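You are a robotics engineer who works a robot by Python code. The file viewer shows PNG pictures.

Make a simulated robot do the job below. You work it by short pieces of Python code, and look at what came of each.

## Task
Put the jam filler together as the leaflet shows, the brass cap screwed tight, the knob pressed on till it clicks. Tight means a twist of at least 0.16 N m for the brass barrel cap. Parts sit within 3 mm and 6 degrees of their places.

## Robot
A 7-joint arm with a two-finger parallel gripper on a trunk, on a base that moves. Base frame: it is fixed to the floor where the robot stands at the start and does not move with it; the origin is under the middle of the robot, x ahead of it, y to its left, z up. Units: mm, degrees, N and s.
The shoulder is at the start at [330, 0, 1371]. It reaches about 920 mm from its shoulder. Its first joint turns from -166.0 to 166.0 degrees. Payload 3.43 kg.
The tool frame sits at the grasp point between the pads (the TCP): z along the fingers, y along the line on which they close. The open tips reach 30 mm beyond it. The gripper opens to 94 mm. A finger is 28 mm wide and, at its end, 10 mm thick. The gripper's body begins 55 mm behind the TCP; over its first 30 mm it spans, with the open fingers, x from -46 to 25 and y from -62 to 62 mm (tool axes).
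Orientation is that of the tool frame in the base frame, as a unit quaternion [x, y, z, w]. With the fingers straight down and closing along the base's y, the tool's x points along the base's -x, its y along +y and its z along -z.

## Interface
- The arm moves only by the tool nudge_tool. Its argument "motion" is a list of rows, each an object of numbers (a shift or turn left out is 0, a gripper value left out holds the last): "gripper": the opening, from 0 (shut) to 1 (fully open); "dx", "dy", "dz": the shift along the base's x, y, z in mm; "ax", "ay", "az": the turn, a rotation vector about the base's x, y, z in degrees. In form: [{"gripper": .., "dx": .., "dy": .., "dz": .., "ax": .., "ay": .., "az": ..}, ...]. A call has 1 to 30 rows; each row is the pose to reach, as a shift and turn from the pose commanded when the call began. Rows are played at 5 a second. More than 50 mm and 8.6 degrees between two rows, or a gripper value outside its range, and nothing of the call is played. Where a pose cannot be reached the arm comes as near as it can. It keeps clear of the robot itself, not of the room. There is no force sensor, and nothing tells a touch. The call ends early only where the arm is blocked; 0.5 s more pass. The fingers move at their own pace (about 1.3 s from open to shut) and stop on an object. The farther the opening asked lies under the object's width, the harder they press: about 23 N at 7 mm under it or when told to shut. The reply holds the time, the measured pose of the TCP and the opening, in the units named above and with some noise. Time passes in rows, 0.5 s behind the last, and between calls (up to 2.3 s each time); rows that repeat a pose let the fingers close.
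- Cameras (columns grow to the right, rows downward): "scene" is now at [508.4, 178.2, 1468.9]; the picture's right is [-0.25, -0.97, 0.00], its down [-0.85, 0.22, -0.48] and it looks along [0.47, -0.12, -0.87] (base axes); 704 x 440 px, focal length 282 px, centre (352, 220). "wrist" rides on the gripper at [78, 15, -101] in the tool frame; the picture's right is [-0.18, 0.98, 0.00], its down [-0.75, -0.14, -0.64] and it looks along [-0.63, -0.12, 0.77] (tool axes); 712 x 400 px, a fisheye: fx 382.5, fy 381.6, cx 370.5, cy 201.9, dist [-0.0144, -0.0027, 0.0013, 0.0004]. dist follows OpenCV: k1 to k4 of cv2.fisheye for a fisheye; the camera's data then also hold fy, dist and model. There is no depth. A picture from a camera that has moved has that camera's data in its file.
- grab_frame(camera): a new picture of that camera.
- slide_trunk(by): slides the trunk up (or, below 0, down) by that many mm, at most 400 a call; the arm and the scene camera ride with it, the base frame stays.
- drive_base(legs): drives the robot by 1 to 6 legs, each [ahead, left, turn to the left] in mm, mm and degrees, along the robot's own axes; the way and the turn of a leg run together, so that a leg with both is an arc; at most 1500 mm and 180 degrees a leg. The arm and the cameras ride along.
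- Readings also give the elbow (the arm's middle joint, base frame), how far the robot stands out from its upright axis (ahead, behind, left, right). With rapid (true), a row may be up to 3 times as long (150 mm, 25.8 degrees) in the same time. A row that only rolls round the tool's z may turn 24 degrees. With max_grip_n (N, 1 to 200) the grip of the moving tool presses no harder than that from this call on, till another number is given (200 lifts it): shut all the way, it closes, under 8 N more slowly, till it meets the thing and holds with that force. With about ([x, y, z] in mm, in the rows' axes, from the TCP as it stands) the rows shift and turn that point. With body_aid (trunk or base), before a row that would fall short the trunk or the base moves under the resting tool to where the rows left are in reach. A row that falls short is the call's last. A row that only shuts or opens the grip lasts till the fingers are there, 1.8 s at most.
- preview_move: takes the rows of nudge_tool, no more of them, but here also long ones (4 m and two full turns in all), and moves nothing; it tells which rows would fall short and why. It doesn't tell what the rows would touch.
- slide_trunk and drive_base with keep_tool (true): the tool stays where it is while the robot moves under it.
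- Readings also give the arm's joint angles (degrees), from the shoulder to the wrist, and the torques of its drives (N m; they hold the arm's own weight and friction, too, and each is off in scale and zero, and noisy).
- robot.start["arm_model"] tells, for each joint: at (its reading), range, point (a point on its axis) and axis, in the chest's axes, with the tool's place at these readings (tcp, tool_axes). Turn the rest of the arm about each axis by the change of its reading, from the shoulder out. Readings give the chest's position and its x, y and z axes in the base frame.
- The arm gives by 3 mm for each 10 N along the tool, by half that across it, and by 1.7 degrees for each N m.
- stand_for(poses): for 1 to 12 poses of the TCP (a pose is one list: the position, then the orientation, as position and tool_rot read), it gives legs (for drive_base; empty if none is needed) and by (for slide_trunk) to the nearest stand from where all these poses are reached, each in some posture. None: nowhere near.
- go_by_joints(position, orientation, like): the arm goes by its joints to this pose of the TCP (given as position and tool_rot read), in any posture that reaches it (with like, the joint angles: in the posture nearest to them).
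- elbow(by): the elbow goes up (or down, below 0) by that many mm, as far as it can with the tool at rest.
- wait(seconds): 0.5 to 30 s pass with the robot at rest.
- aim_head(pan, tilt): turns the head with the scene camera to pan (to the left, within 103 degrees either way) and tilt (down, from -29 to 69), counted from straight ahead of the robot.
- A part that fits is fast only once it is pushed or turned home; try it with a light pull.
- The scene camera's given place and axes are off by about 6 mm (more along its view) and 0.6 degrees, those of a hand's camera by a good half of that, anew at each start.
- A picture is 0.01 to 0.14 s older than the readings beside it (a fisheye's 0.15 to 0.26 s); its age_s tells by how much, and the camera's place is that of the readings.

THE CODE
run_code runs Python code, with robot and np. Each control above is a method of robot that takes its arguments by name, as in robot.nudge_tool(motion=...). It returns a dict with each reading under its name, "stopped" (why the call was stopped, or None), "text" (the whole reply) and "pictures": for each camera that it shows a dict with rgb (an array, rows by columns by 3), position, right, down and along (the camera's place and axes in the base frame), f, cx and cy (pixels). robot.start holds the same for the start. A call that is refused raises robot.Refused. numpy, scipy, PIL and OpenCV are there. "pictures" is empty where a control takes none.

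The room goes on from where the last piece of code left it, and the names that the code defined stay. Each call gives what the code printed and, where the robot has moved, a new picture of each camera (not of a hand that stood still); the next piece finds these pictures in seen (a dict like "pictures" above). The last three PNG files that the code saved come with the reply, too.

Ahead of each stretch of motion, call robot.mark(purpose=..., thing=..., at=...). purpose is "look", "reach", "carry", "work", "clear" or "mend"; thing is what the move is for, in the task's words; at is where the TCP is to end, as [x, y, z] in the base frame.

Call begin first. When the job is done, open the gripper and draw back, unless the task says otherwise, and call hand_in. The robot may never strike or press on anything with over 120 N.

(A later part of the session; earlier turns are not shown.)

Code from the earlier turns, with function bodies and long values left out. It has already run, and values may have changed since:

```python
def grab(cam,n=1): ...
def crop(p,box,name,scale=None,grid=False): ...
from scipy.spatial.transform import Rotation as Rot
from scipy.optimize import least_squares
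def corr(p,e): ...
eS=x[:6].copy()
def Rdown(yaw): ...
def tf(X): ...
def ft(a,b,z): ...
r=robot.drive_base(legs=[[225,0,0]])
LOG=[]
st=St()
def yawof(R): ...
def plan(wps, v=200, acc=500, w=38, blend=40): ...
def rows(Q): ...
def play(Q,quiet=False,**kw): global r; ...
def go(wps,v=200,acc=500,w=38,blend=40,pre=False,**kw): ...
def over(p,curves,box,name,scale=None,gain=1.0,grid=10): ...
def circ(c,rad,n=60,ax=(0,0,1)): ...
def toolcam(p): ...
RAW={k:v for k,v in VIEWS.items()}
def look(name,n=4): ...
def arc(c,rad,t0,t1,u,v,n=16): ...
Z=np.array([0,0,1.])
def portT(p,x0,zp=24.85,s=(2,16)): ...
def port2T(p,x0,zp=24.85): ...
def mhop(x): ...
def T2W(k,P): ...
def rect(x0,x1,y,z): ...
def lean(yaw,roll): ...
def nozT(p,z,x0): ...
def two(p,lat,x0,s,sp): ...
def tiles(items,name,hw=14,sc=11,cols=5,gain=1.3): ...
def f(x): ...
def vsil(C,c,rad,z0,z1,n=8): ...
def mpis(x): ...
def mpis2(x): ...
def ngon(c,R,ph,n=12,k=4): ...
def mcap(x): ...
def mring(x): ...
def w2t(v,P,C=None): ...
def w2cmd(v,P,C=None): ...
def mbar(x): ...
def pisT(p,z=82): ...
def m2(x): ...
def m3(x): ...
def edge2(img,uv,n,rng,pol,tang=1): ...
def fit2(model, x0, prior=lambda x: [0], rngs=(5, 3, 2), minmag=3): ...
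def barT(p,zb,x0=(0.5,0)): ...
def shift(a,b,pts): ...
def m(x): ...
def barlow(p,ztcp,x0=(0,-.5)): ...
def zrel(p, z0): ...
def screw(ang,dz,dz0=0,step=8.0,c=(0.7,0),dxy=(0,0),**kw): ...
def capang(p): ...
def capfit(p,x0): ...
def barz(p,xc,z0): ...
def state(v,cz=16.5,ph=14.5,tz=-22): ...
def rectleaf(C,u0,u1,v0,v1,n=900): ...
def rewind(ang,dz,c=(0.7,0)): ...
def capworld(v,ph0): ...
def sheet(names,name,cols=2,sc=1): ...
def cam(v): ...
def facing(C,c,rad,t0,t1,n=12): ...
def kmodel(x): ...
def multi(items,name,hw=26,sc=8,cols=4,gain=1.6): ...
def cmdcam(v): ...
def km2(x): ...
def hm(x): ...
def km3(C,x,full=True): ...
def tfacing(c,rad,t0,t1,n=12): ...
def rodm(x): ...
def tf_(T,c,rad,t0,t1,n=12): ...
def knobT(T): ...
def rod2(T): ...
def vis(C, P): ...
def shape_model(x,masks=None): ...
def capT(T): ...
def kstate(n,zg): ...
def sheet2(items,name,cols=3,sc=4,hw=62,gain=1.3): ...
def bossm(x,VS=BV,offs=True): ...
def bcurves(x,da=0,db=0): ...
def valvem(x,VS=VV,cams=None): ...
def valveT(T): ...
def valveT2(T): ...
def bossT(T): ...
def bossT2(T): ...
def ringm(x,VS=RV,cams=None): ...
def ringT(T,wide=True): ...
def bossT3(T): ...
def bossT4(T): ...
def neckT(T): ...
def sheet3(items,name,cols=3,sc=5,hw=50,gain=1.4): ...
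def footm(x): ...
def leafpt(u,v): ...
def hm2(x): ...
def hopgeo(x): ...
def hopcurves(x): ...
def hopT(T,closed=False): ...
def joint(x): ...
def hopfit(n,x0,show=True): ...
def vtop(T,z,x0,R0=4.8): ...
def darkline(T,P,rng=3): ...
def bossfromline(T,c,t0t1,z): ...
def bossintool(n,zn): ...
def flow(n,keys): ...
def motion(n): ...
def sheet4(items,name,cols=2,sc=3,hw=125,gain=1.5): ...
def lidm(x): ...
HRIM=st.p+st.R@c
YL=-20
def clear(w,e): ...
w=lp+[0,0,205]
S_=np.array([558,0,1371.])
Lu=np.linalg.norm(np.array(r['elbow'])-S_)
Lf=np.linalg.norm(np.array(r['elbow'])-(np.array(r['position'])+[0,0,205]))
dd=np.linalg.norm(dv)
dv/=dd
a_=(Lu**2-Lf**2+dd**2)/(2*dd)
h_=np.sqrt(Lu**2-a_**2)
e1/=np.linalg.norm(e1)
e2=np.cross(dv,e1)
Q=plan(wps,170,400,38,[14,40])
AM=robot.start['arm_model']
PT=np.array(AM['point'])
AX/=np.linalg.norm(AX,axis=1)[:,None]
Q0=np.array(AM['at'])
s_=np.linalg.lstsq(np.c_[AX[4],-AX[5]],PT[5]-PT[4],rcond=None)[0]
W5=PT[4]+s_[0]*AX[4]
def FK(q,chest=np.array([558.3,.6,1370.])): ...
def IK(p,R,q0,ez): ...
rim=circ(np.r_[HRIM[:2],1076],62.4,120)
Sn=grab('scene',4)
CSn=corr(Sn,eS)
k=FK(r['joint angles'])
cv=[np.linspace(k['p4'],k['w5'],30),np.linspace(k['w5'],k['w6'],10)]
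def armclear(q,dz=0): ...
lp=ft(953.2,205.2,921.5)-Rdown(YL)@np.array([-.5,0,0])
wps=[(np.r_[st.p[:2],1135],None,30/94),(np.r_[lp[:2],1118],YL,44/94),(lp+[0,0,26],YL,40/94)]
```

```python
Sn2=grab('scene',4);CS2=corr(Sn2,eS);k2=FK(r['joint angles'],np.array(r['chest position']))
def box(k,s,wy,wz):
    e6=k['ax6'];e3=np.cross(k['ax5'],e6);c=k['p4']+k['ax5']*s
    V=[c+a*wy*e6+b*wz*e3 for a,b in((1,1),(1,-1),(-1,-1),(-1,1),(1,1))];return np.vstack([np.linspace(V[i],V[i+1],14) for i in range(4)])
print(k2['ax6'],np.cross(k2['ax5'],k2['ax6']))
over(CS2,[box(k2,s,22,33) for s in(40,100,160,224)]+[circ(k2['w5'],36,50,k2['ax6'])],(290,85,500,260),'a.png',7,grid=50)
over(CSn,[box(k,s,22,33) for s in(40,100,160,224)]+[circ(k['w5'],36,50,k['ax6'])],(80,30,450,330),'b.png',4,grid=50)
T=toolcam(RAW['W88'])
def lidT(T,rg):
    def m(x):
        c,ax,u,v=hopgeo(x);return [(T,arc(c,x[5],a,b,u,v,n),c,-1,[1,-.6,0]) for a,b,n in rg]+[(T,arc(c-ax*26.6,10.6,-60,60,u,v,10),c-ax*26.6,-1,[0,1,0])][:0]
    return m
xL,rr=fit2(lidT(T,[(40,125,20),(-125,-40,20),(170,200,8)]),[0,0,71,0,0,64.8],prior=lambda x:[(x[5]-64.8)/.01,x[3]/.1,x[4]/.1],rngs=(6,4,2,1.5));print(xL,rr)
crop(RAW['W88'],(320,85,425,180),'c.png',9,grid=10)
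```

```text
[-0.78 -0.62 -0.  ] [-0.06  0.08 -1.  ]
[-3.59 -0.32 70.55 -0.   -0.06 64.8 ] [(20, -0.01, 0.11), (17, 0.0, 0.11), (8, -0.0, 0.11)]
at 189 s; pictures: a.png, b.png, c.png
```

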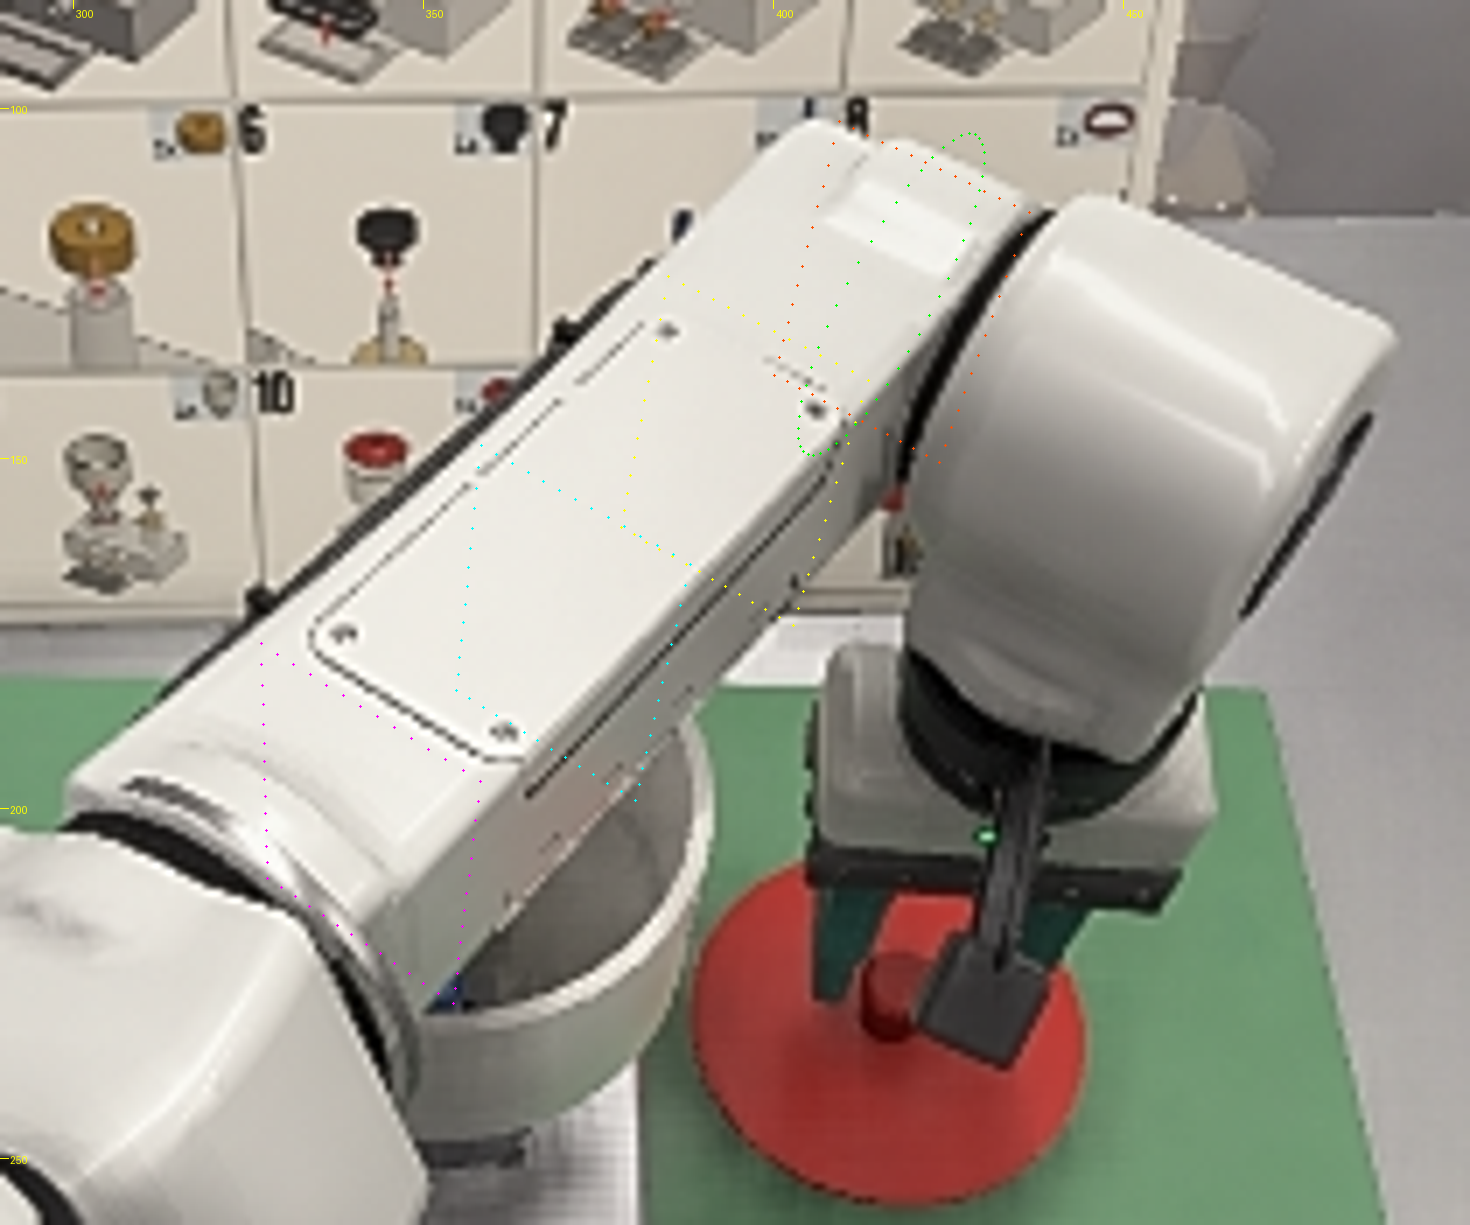

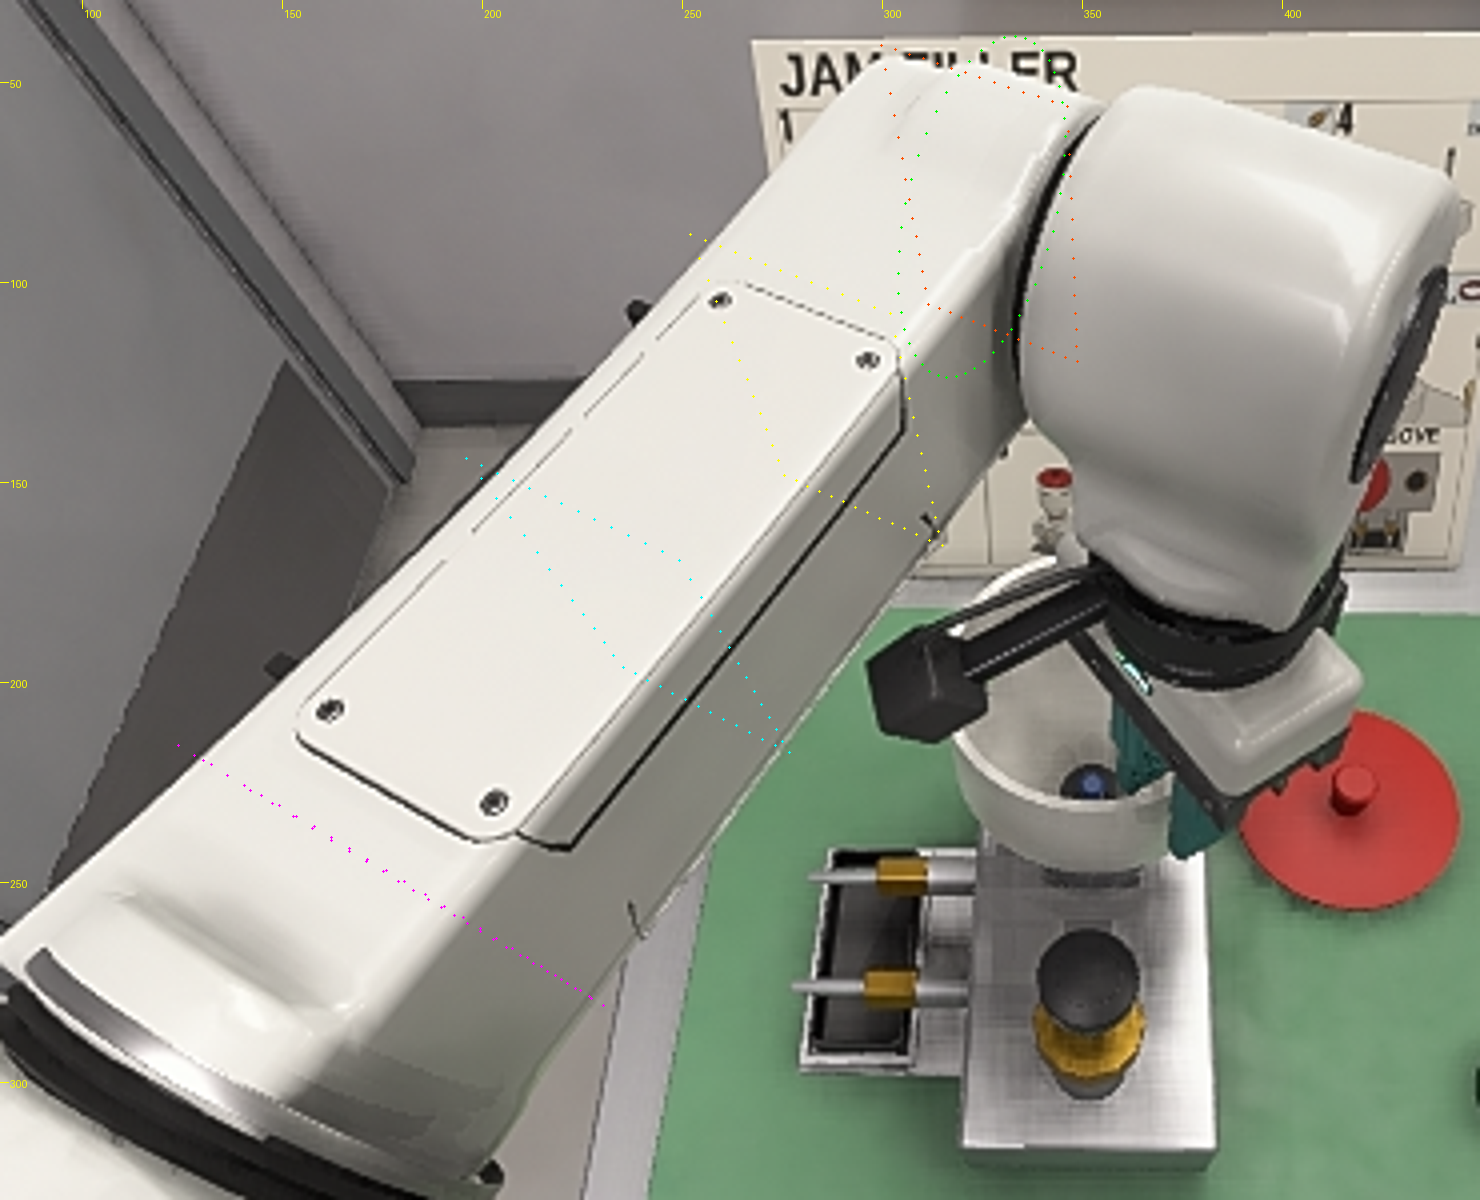

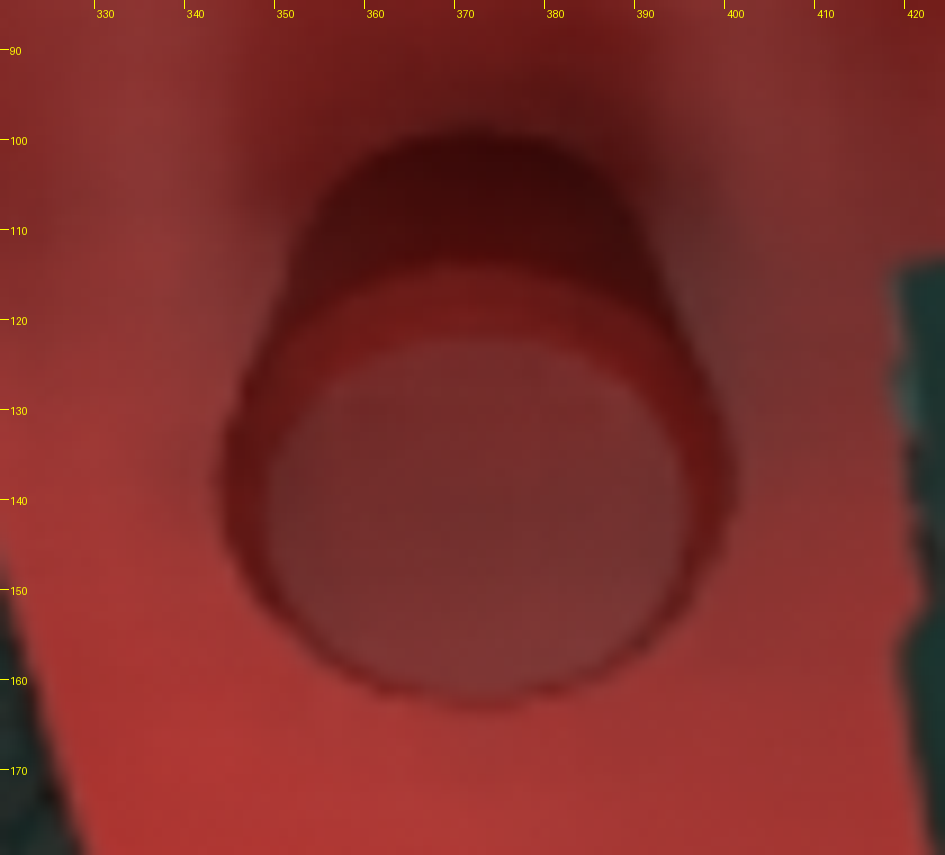

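```python
d=st.R@np.array([-3.2,-.2,0])
play([[d[0]*.4,d[1]*.4,-4,0,0,0,40/94],[d[0],d[1],-13,0,0,0,38/94],[d[0],d[1],-21,0,0,0,36/94],[d[0],d[1],-24.5,0,0,0,34/94],[d[0],d[1],-25,0,0,0,34/94]])
print(armclear(r['joint angles']))
look('W89',5)
T=toolcam(RAW['W89'])
def lidT2(T,rg,top=True):
    def m(x):
        c,ax,u,v=hopgeo(x);o=[(T,arc(c,x[5],a,b,u,v,n),c,-1,[1,-.6,0]) for a,b,n in rg]
        ct=c-ax*x[6];o.append((T,arc(ct,x[7],-60,60,u,v,12),ct,-1,[0,1,0]));return o
    return m
xL1,rr=fit2(lidT2(T,[(-95,100,40)]),[-.5,0,46,0,0,64.8,26.6,10.3],prior=lambda x:[(x[2]-46.3)/.3,x[3]/.1,x[4]/.1],rngs=(8,5,3,1.5));print(xL1,rr)
c,ax,u,v=hopgeo(xL1)
over(T,[arc(c,xL1[5],0,360,u,v,150),arc(c-ax*xL1[6],xL1[7],0,360,u,v,30)],(210,0,540,270),'a.png',4,gain=1.3)
```

```text
rows 5 t 190.1 stopped None cmd [976.69 -41.11 922.5 ] tab [955.87 204.74 922.5 ] meas-cmd [-0.49 -1.19  0.3 ] rot err [ 0.27  0.19 -0.15] gap 33.4 
  q [-49.9, 62.6, 102.1, 95.3, -61.2, -82.1, -30.3] tau [-1.85, 15.4, -7.01, 4.97, -0.76, -0.12, 0.01] chest [558.5, 0.8, 1370.6]
(np.float64(61.5), array([ 796.,  226., 1193.]))
W89 cam in cmd tool [  77.35   14.32 -101.4 ] [-0.22  0.3   0.15]
[ 2.11  1.07 46.3   0.   -0.07 64.01 27.04 10.57] [(29, 0.0, 0.12), (5, -0.12, 0.28)]
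at 190 s; pictures: scene, wrist, a.png
```

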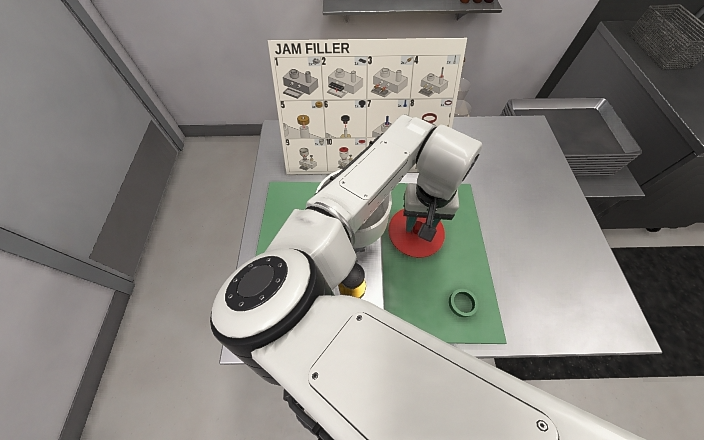

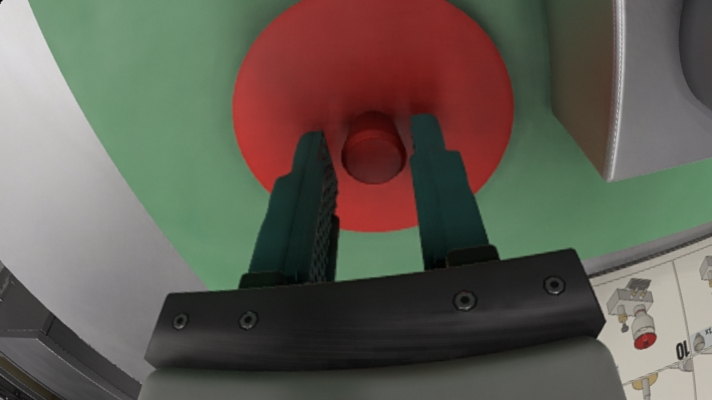

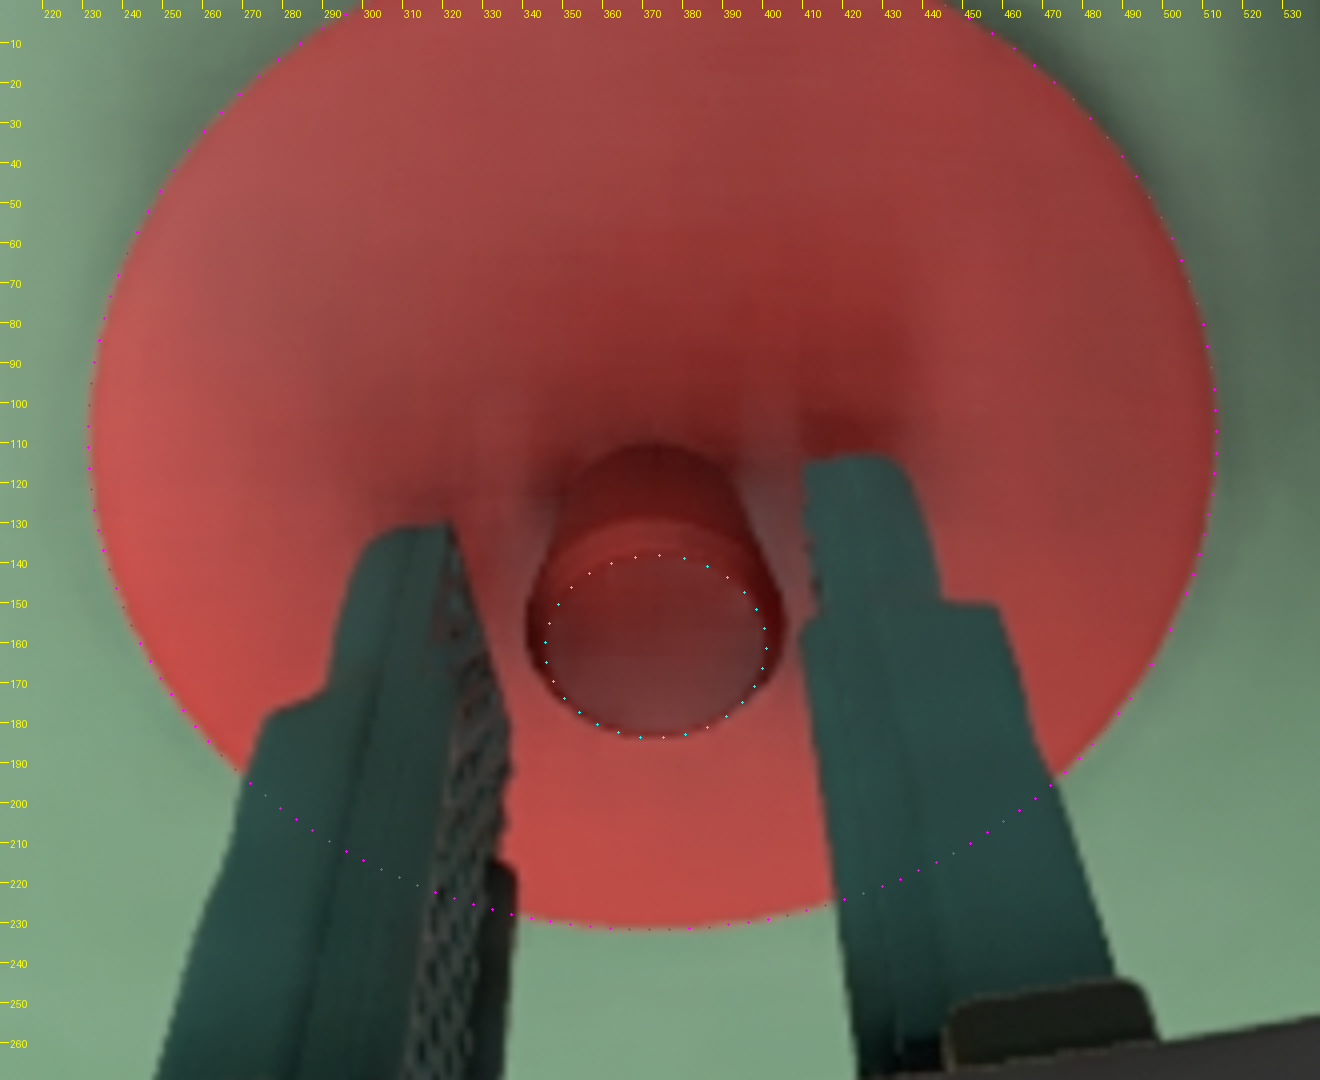

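```python
d=st.R@np.array([1.0,1.0,0])
play([[d[0],d[1],0,0,0,0,30/94],[d[0],d[1],0,0,0,0,0]])
look('W90',6)
def lidfit(n,x0,R=64.3,show=True,rg=[(50,125,20),(-125,-50,20),(172,192,8)]):
    T=toolcam(RAW[n])
    def m(x):
        c,ax,u,v=hopgeo(x);return [(T,arc(c,R,a,b,u,v,k),c,-1,[1,-1,0]) for a,b,k in rg]
    x,rr=fit2(m,x0[:5],rngs=(8,5,3,1.5));print(n,'lid',x,rr)
    c,ax,u,v=hopgeo(x)
    if show: over(T,[arc(c,R,0,360,u,v,150),arc(c-ax*27,10.5,0,360,u,v,30)],(210,0,540,270),'a.png',4,gain=1.3)
    return x
xL2=lidfit('W90',np.array([.5,0,46.5,0,0]))
```

```text
rows 2 t 190.7 stopped None cmd [976.09 -39.83 922.5 ] tab [954.97 205.83 922.5 ] meas-cmd [ 0.21 -0.47 -0.5 ] rot err [ 0.25  0.07 -0.15] gap 24.6 
  q [-50.1, 62.6, 102.2, 95.4, -61.2, -82.0, -30.2] tau [-0.68, 14.88, -6.33, 4.42, -0.93, -0.25, 0.18] chest [558.4, 0.8, 1370.6]
W90 cam in cmd tool [  77.3    14.78 -101.2 ] [-0.23  0.14  0.28]
W90 lid [ 1.63 -0.01 44.85  0.08 -0.27] [(20, -0.01, 0.11), (19, 0.0, 0.06), (7, -0.01, 0.23)]
at 191 s; pictures: scene, wrist, a.png
```

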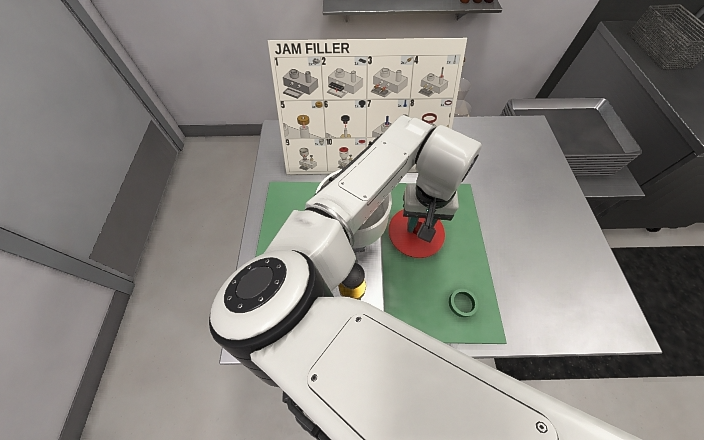

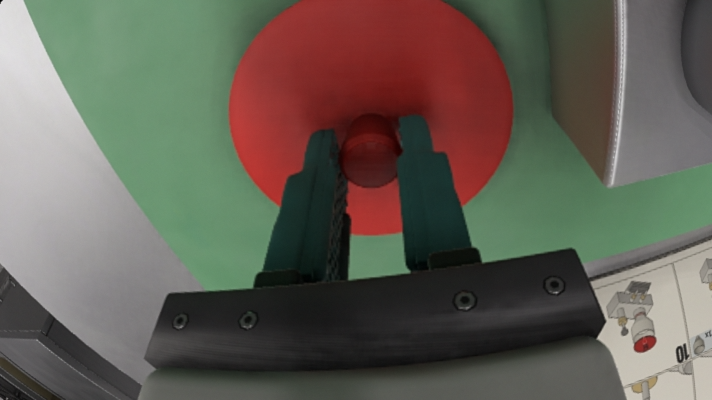

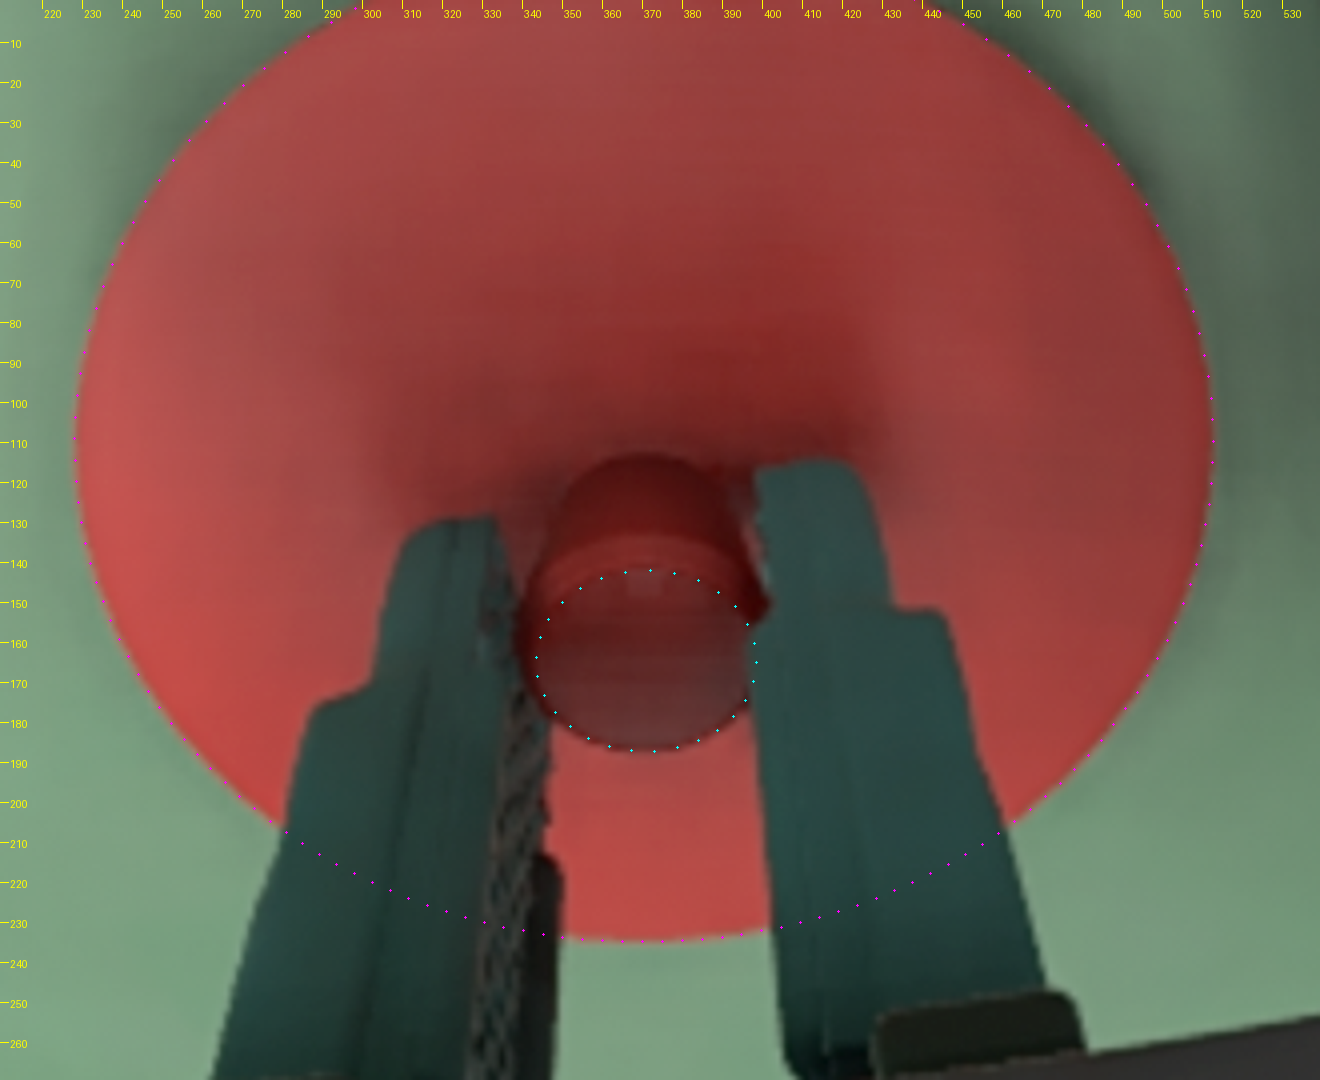

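```python
HR=np.array([972.3,111.9,1075.5])
LX=np.array([1.4,0,55.3])
tb=HR+[0,0,5]-st.R@LX;print(tb)
robot.mark(purpose='carry',thing='red lid',at=list(tb-[0,0,13]))
wps=[(np.r_[st.p[:2],1165],None,None),(np.r_[tb[:2],1158],None,None),(tb+[0,0,1],None,None)]
Q=plan(wps,170,350,38,[32,14]);Q=np.vstack([Q,Q[-1]+[0,0,-1,0,0,0,0]])
print(np.array([np.r_[tf(st.p+q[:3]+st.R@LX),np.linalg.norm((st.p+q[:3]+st.R@LX-HR)[:2])-127] for q in Q]).round(1))
pv=robot.preview_move(motion=rows(Q))['text'];print(pv)
if 'every row' in pv:
    play(Q)
    look('W91',6)
    xL3=lidfit('W91',xL2)
    Sn3=grab('scene',10);crop(Sn3,(300,150,410,270),'b.png',10,grid=10)
```

```text
[ 973.62  111.42 1135.8 ]
[[ 953.6  206.   873.4   24.3]
 [ 953.6  206.   892.1   24.3]
 [ 953.6  206.   922.    24.3]
 [ 953.6  206.   954.1   24.3]
 [ 953.6  206.   986.1   24.3]
 [ 953.6  206.  1018.2   24.3]
 [ 953.6  206.  1050.2   24.3]
 [ 953.5  206.1 1082.3   24.1]
 [ 948.9  222.8 1106.7    6.8]
 [ 940.4  253.5 1107.4  -25.1]
 [ 931.9  284.4 1105.9  -57.1]
 [ 923.4  315.2 1104.5  -89.1]
 [ 915.5  344.  1102.5 -118.9]
 [ 913.3  351.8 1087.7 -127. ]
 [ 913.3  351.8 1081.5 -127. ]
 [ 913.3  351.8 1080.5 -127. ]]
every row is in reach
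rows 16 t 194.1 stopped None cmd [ 973.62  111.42 1135.8 ] tab [ 914.71  351.65 1135.8 ] meas-cmd [-0.82  0.58  0.1 ] rot err [ 0.02  0.11 -0.15] gap 24.6 
  q [-68.5, 81.5, 87.0, 105.8, -82.7, -95.2, -16.5] tau [0.43, 16.87, -8.23, 1.15, -0.81, 0.1, 0.11] chest [557.4, 0.4, 1369.5]
W91 cam in cmd tool [  77.14   16.28 -102.  ] [-0.02  0.17  0.2 ]
W91 lid [ 1.57 -0.03 44.92  0.11 -0.27] [(20, 0.01, 0.09), (19, -0.0, 0.07), (7, -0.0, 0.26)]
at 194 s; pictures: scene, wrist, a.png, b.png
```

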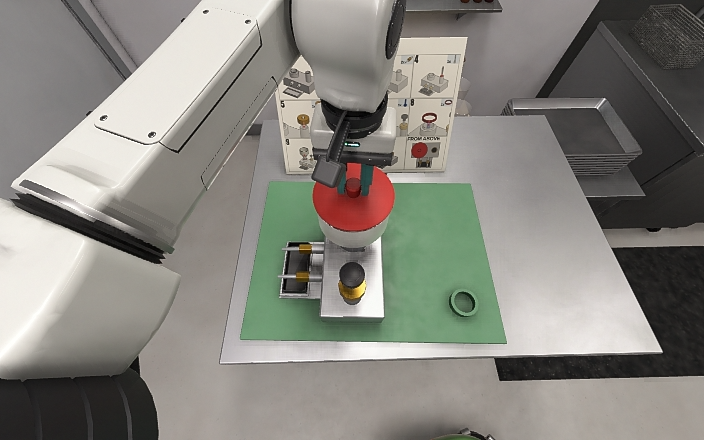

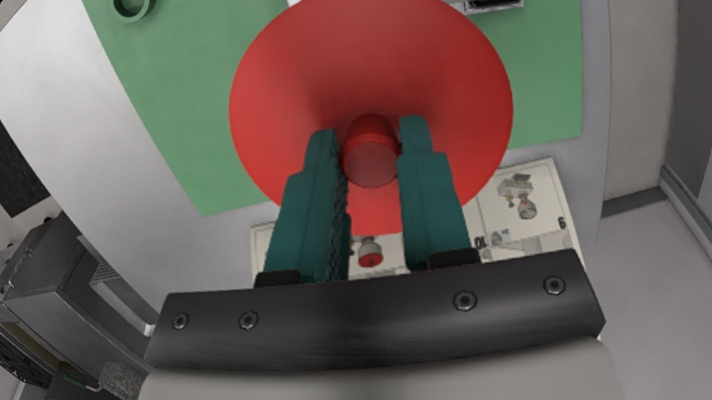

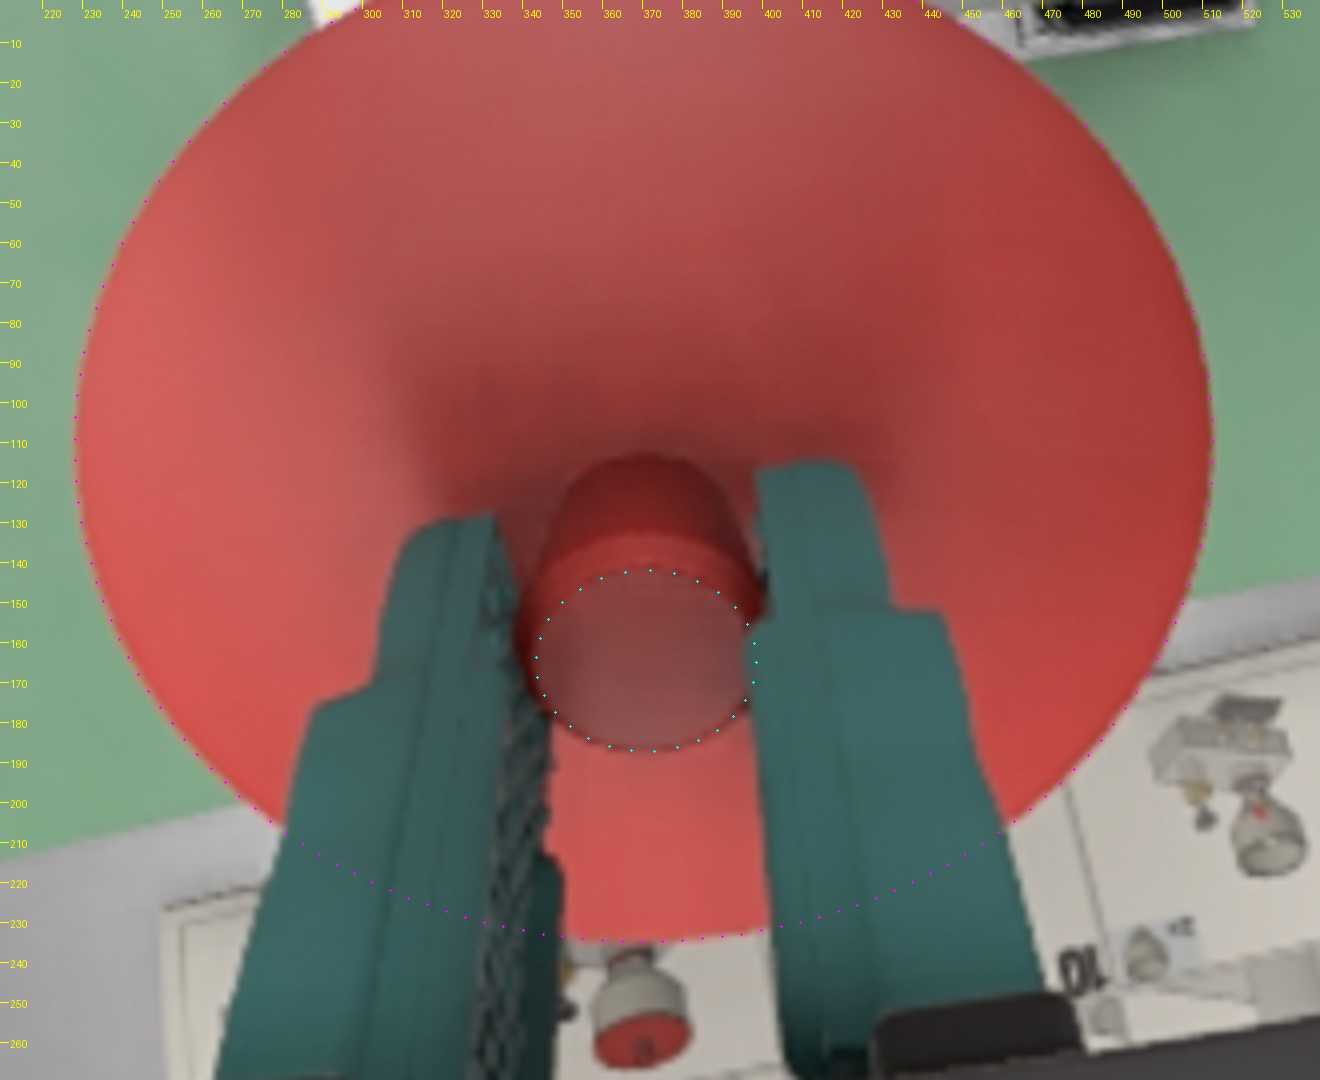

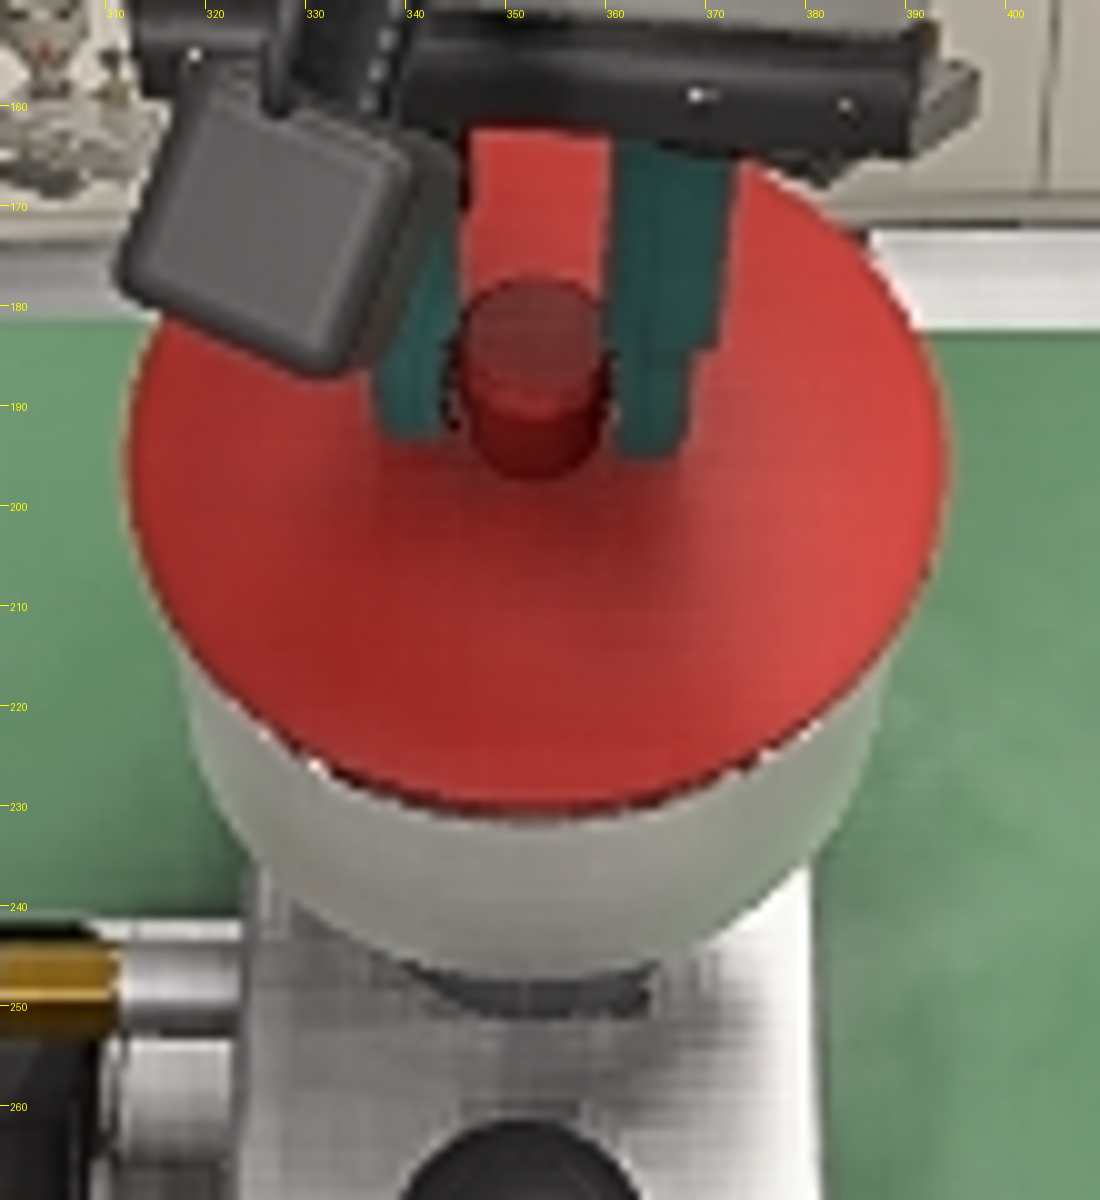

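```python
CS3=corr(Sn3,eS);ZR=1075.5
def hs(C,c,d,Ro=62.34):
    cb=c-[0,0,d]
    return [(C,facing(C,cb,Ro,-75,-50,8),cb,-1,[1,-.5,.5]),(C,facing(C,cb,Ro,45,75,8),cb,-1,[1,-.5,.5]),(C,facing(C,cb,Ro,-12,12,8),cb,-1)]
def m87(x):
    c=ft(x[0],x[1],ZR);C=CSn
    return [(C,facing(C,c,57.76,-80,10,16),c,1),(C,facing(C,c,62.34,-80,10,16),c,-1)]+hs(C,c,x[2])[0:1]+hs(C,c,x[2])[2:]
x87,rr=fit2(m87,[913.3,351.8,62],rngs=(3,2,1.5));print('CSn',x87,rr)
def m88(x):
    c=ft(x[0],x[1],ZR);C=CS2
    return [(C,facing(C,c,57.76,5,100,16),c,1),(C,facing(C,c,62.34,5,70,16),c,-1)]+hs(C,c,x[2])[1:]
x88,rr=fit2(m88,[913.3,351.8,62],rngs=(3,2,1.5));print('CS2',x88,rr)
dB=(x87[2]+x88[2])/2
xs3,rr=fit2(lambda x:hs(CS3,ft(x[0],x[1],ZR),dB),[913.3,351.8],rngs=(3,2,1.5));print('hopper now',xs3,rr)
def lids(C,zl):
    def m(x):
        c=ft(x[0],x[1],zl);return [(C,facing(C,c,x[2],-100,-65,10),c,-1,[1,-1,0]),(C,facing(C,c,x[2],65,140,18),c,-1,[1,-1,0]),(C,facing(C,c-[0,0,1.2],x[2],-50,50,18),c,-1,[1,-1,0])]
    return m
for zl in (1090,1091,1092):
    xl3,rr=fit2(lids(CS3,zl),[913.3,351.8,64.3],rngs=(3,2,1.5));print('lid',zl,xl3,rr)
xl3,rr=fit2(lids(CS3,1091),[913.3,351.8,64.3],rngs=(3,2,1.5))
over(CS3,[circ(ft(xl3[0],xl3[1],1091),xl3[2],90),circ(ft(*xs3,ZR),62.34,90),circ(ft(*xs3,ZR-dB),62.34,90)],(300,150,410,270),'a.png',10)
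over(CSn,[circ(ft(*x87[:2],ZR),57.76,90),circ(ft(*x87[:2],ZR),62.34,90),circ(ft(*x87[:2],ZR-x87[2]),62.34,90)],(300,150,410,270),'b.png',8)
over(CS2,[circ(ft(*x88[:2],ZR),57.76,90),circ(ft(*x88[:2],ZR),62.34,90),circ(ft(*x88[:2],ZR-x88[2]),62.34,90)],(300,150,410,270),'c.png',8)
```

```text
CSn [914.66 351.37  60.09] [(13, 0.07, 0.11), (13, -0.01, 0.18), (8, -0.04, 0.16), (8, 0.06, 0.16)]
CS2 [914.69 350.91  60.24] [(16, 0.1, 0.09), (16, -0.05, 0.11), (7, -0.0, 0.45), (6, 0.08, 0.08)]
hopper now [914.55 351.18] [(8, -0.02, 0.14), (7, -0.09, 0.47), (8, 0.14, 0.11)]
lid 1090 [912.77 350.56  64.45] [(10, 0.03, 0.05), (18, 0.01, 0.09), (18, -0.0, 0.13)]
lid 1091 [912.1  350.57  64.28] [(10, 0.0, 0.05), (18, -0.0, 0.08), (18, 0.01, 0.13)]
lid 1092 [911.43 350.57  64.1 ] [(10, -0.0, 0.05), (18, 0.0, 0.09), (18, 0.0, 0.12)]
at 194 s; pictures: a.png, b.png, c.png
```

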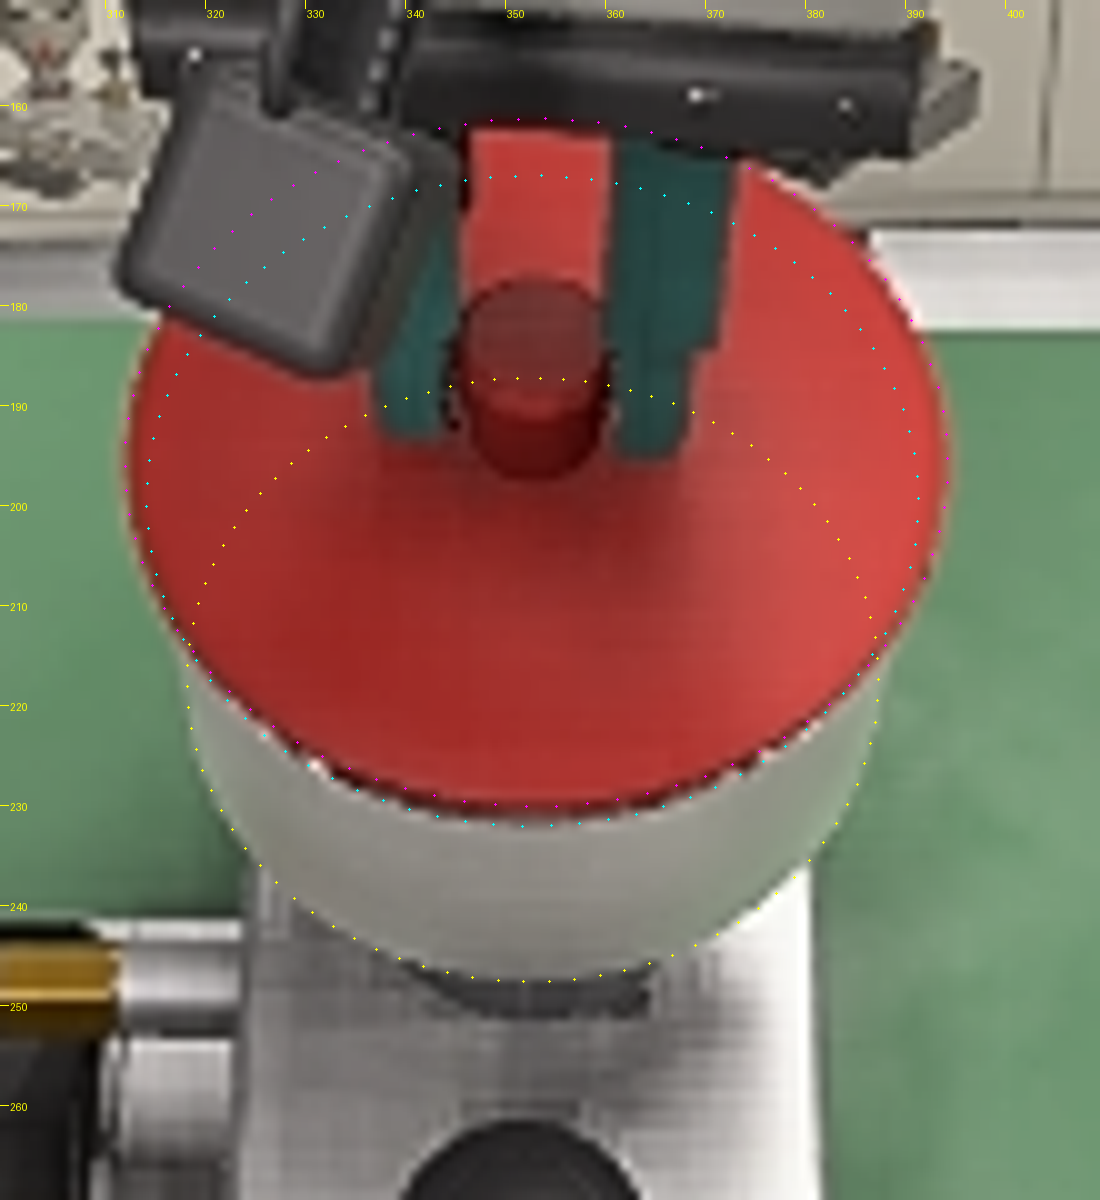

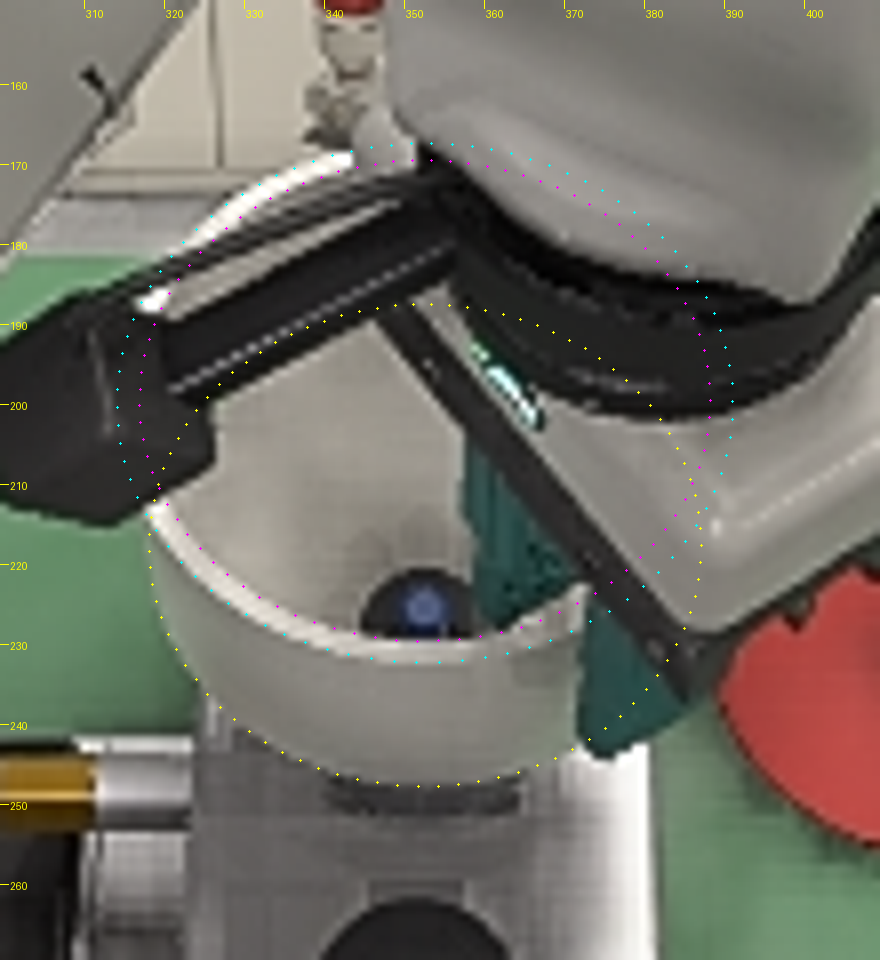

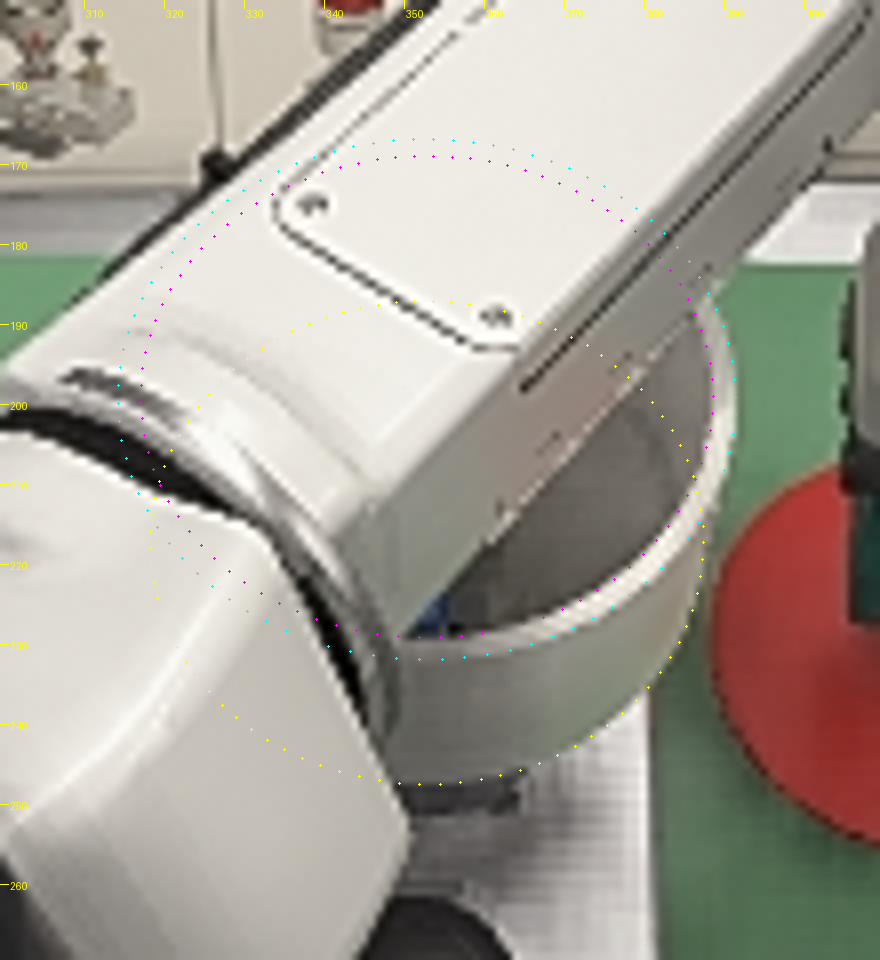

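```python
d=ft(2.1,0.55,0)-ft(0,0,0)
play([[d[0]*.7,d[1]*.7,-1.5,0,0,0,0],[d[0],d[1],-3,0,0,0,0],[d[0],d[1],-3.5,0,0,0,0]])
def lidcheck(zl,name='a.png'):
    S_=grab('scene',10);C=corr(S_,eS)
    h,_=fit2(lambda x:hs(C,ft(x[0],x[1],ZR),dB),[914.5,351.2],rngs=(2,1.5,1.5))
    l,rr=fit2(lids(C,zl),[914,351,64.3],rngs=(3,2,1.5));print('hopper',h,'lid',l,'lid-hopper',l[:2]-h,rr)
    over(C,[circ(ft(l[0],l[1],zl),l[2],90),circ(ft(*h,ZR),62.34,90),circ(ft(*h,ZR-dB),62.34,90)],(300,150,410,270),name,9)
    return C,h,l
_=lidcheck(1087.6)
```

```text
rows 3 t 194.9 stopped None cmd [ 975.79  111.43 1132.3 ] tab [ 916.81  352.2  1132.3 ] meas-cmd [-0.29 -0.23 -0.2 ] rot err [ 0.02  0.11 -0.15] gap 24.6 
  q [-68.2, 81.3, 87.3, 105.3, -82.3, -95.0, -16.3] tau [0.1, 16.93, -8.28, 0.59, -0.87, 0.04, 0.23] chest [557.4, 0.3, 1369.5]
hopper [914.54 351.06] lid [914.39 350.85  64.27] lid-hopper [-0.15 -0.21] [(10, 0.0, 0.06), (18, -0.0, 0.13), (18, -0.0, 0.1)]
at 195 s; pictures: scene, wrist, a.png
```

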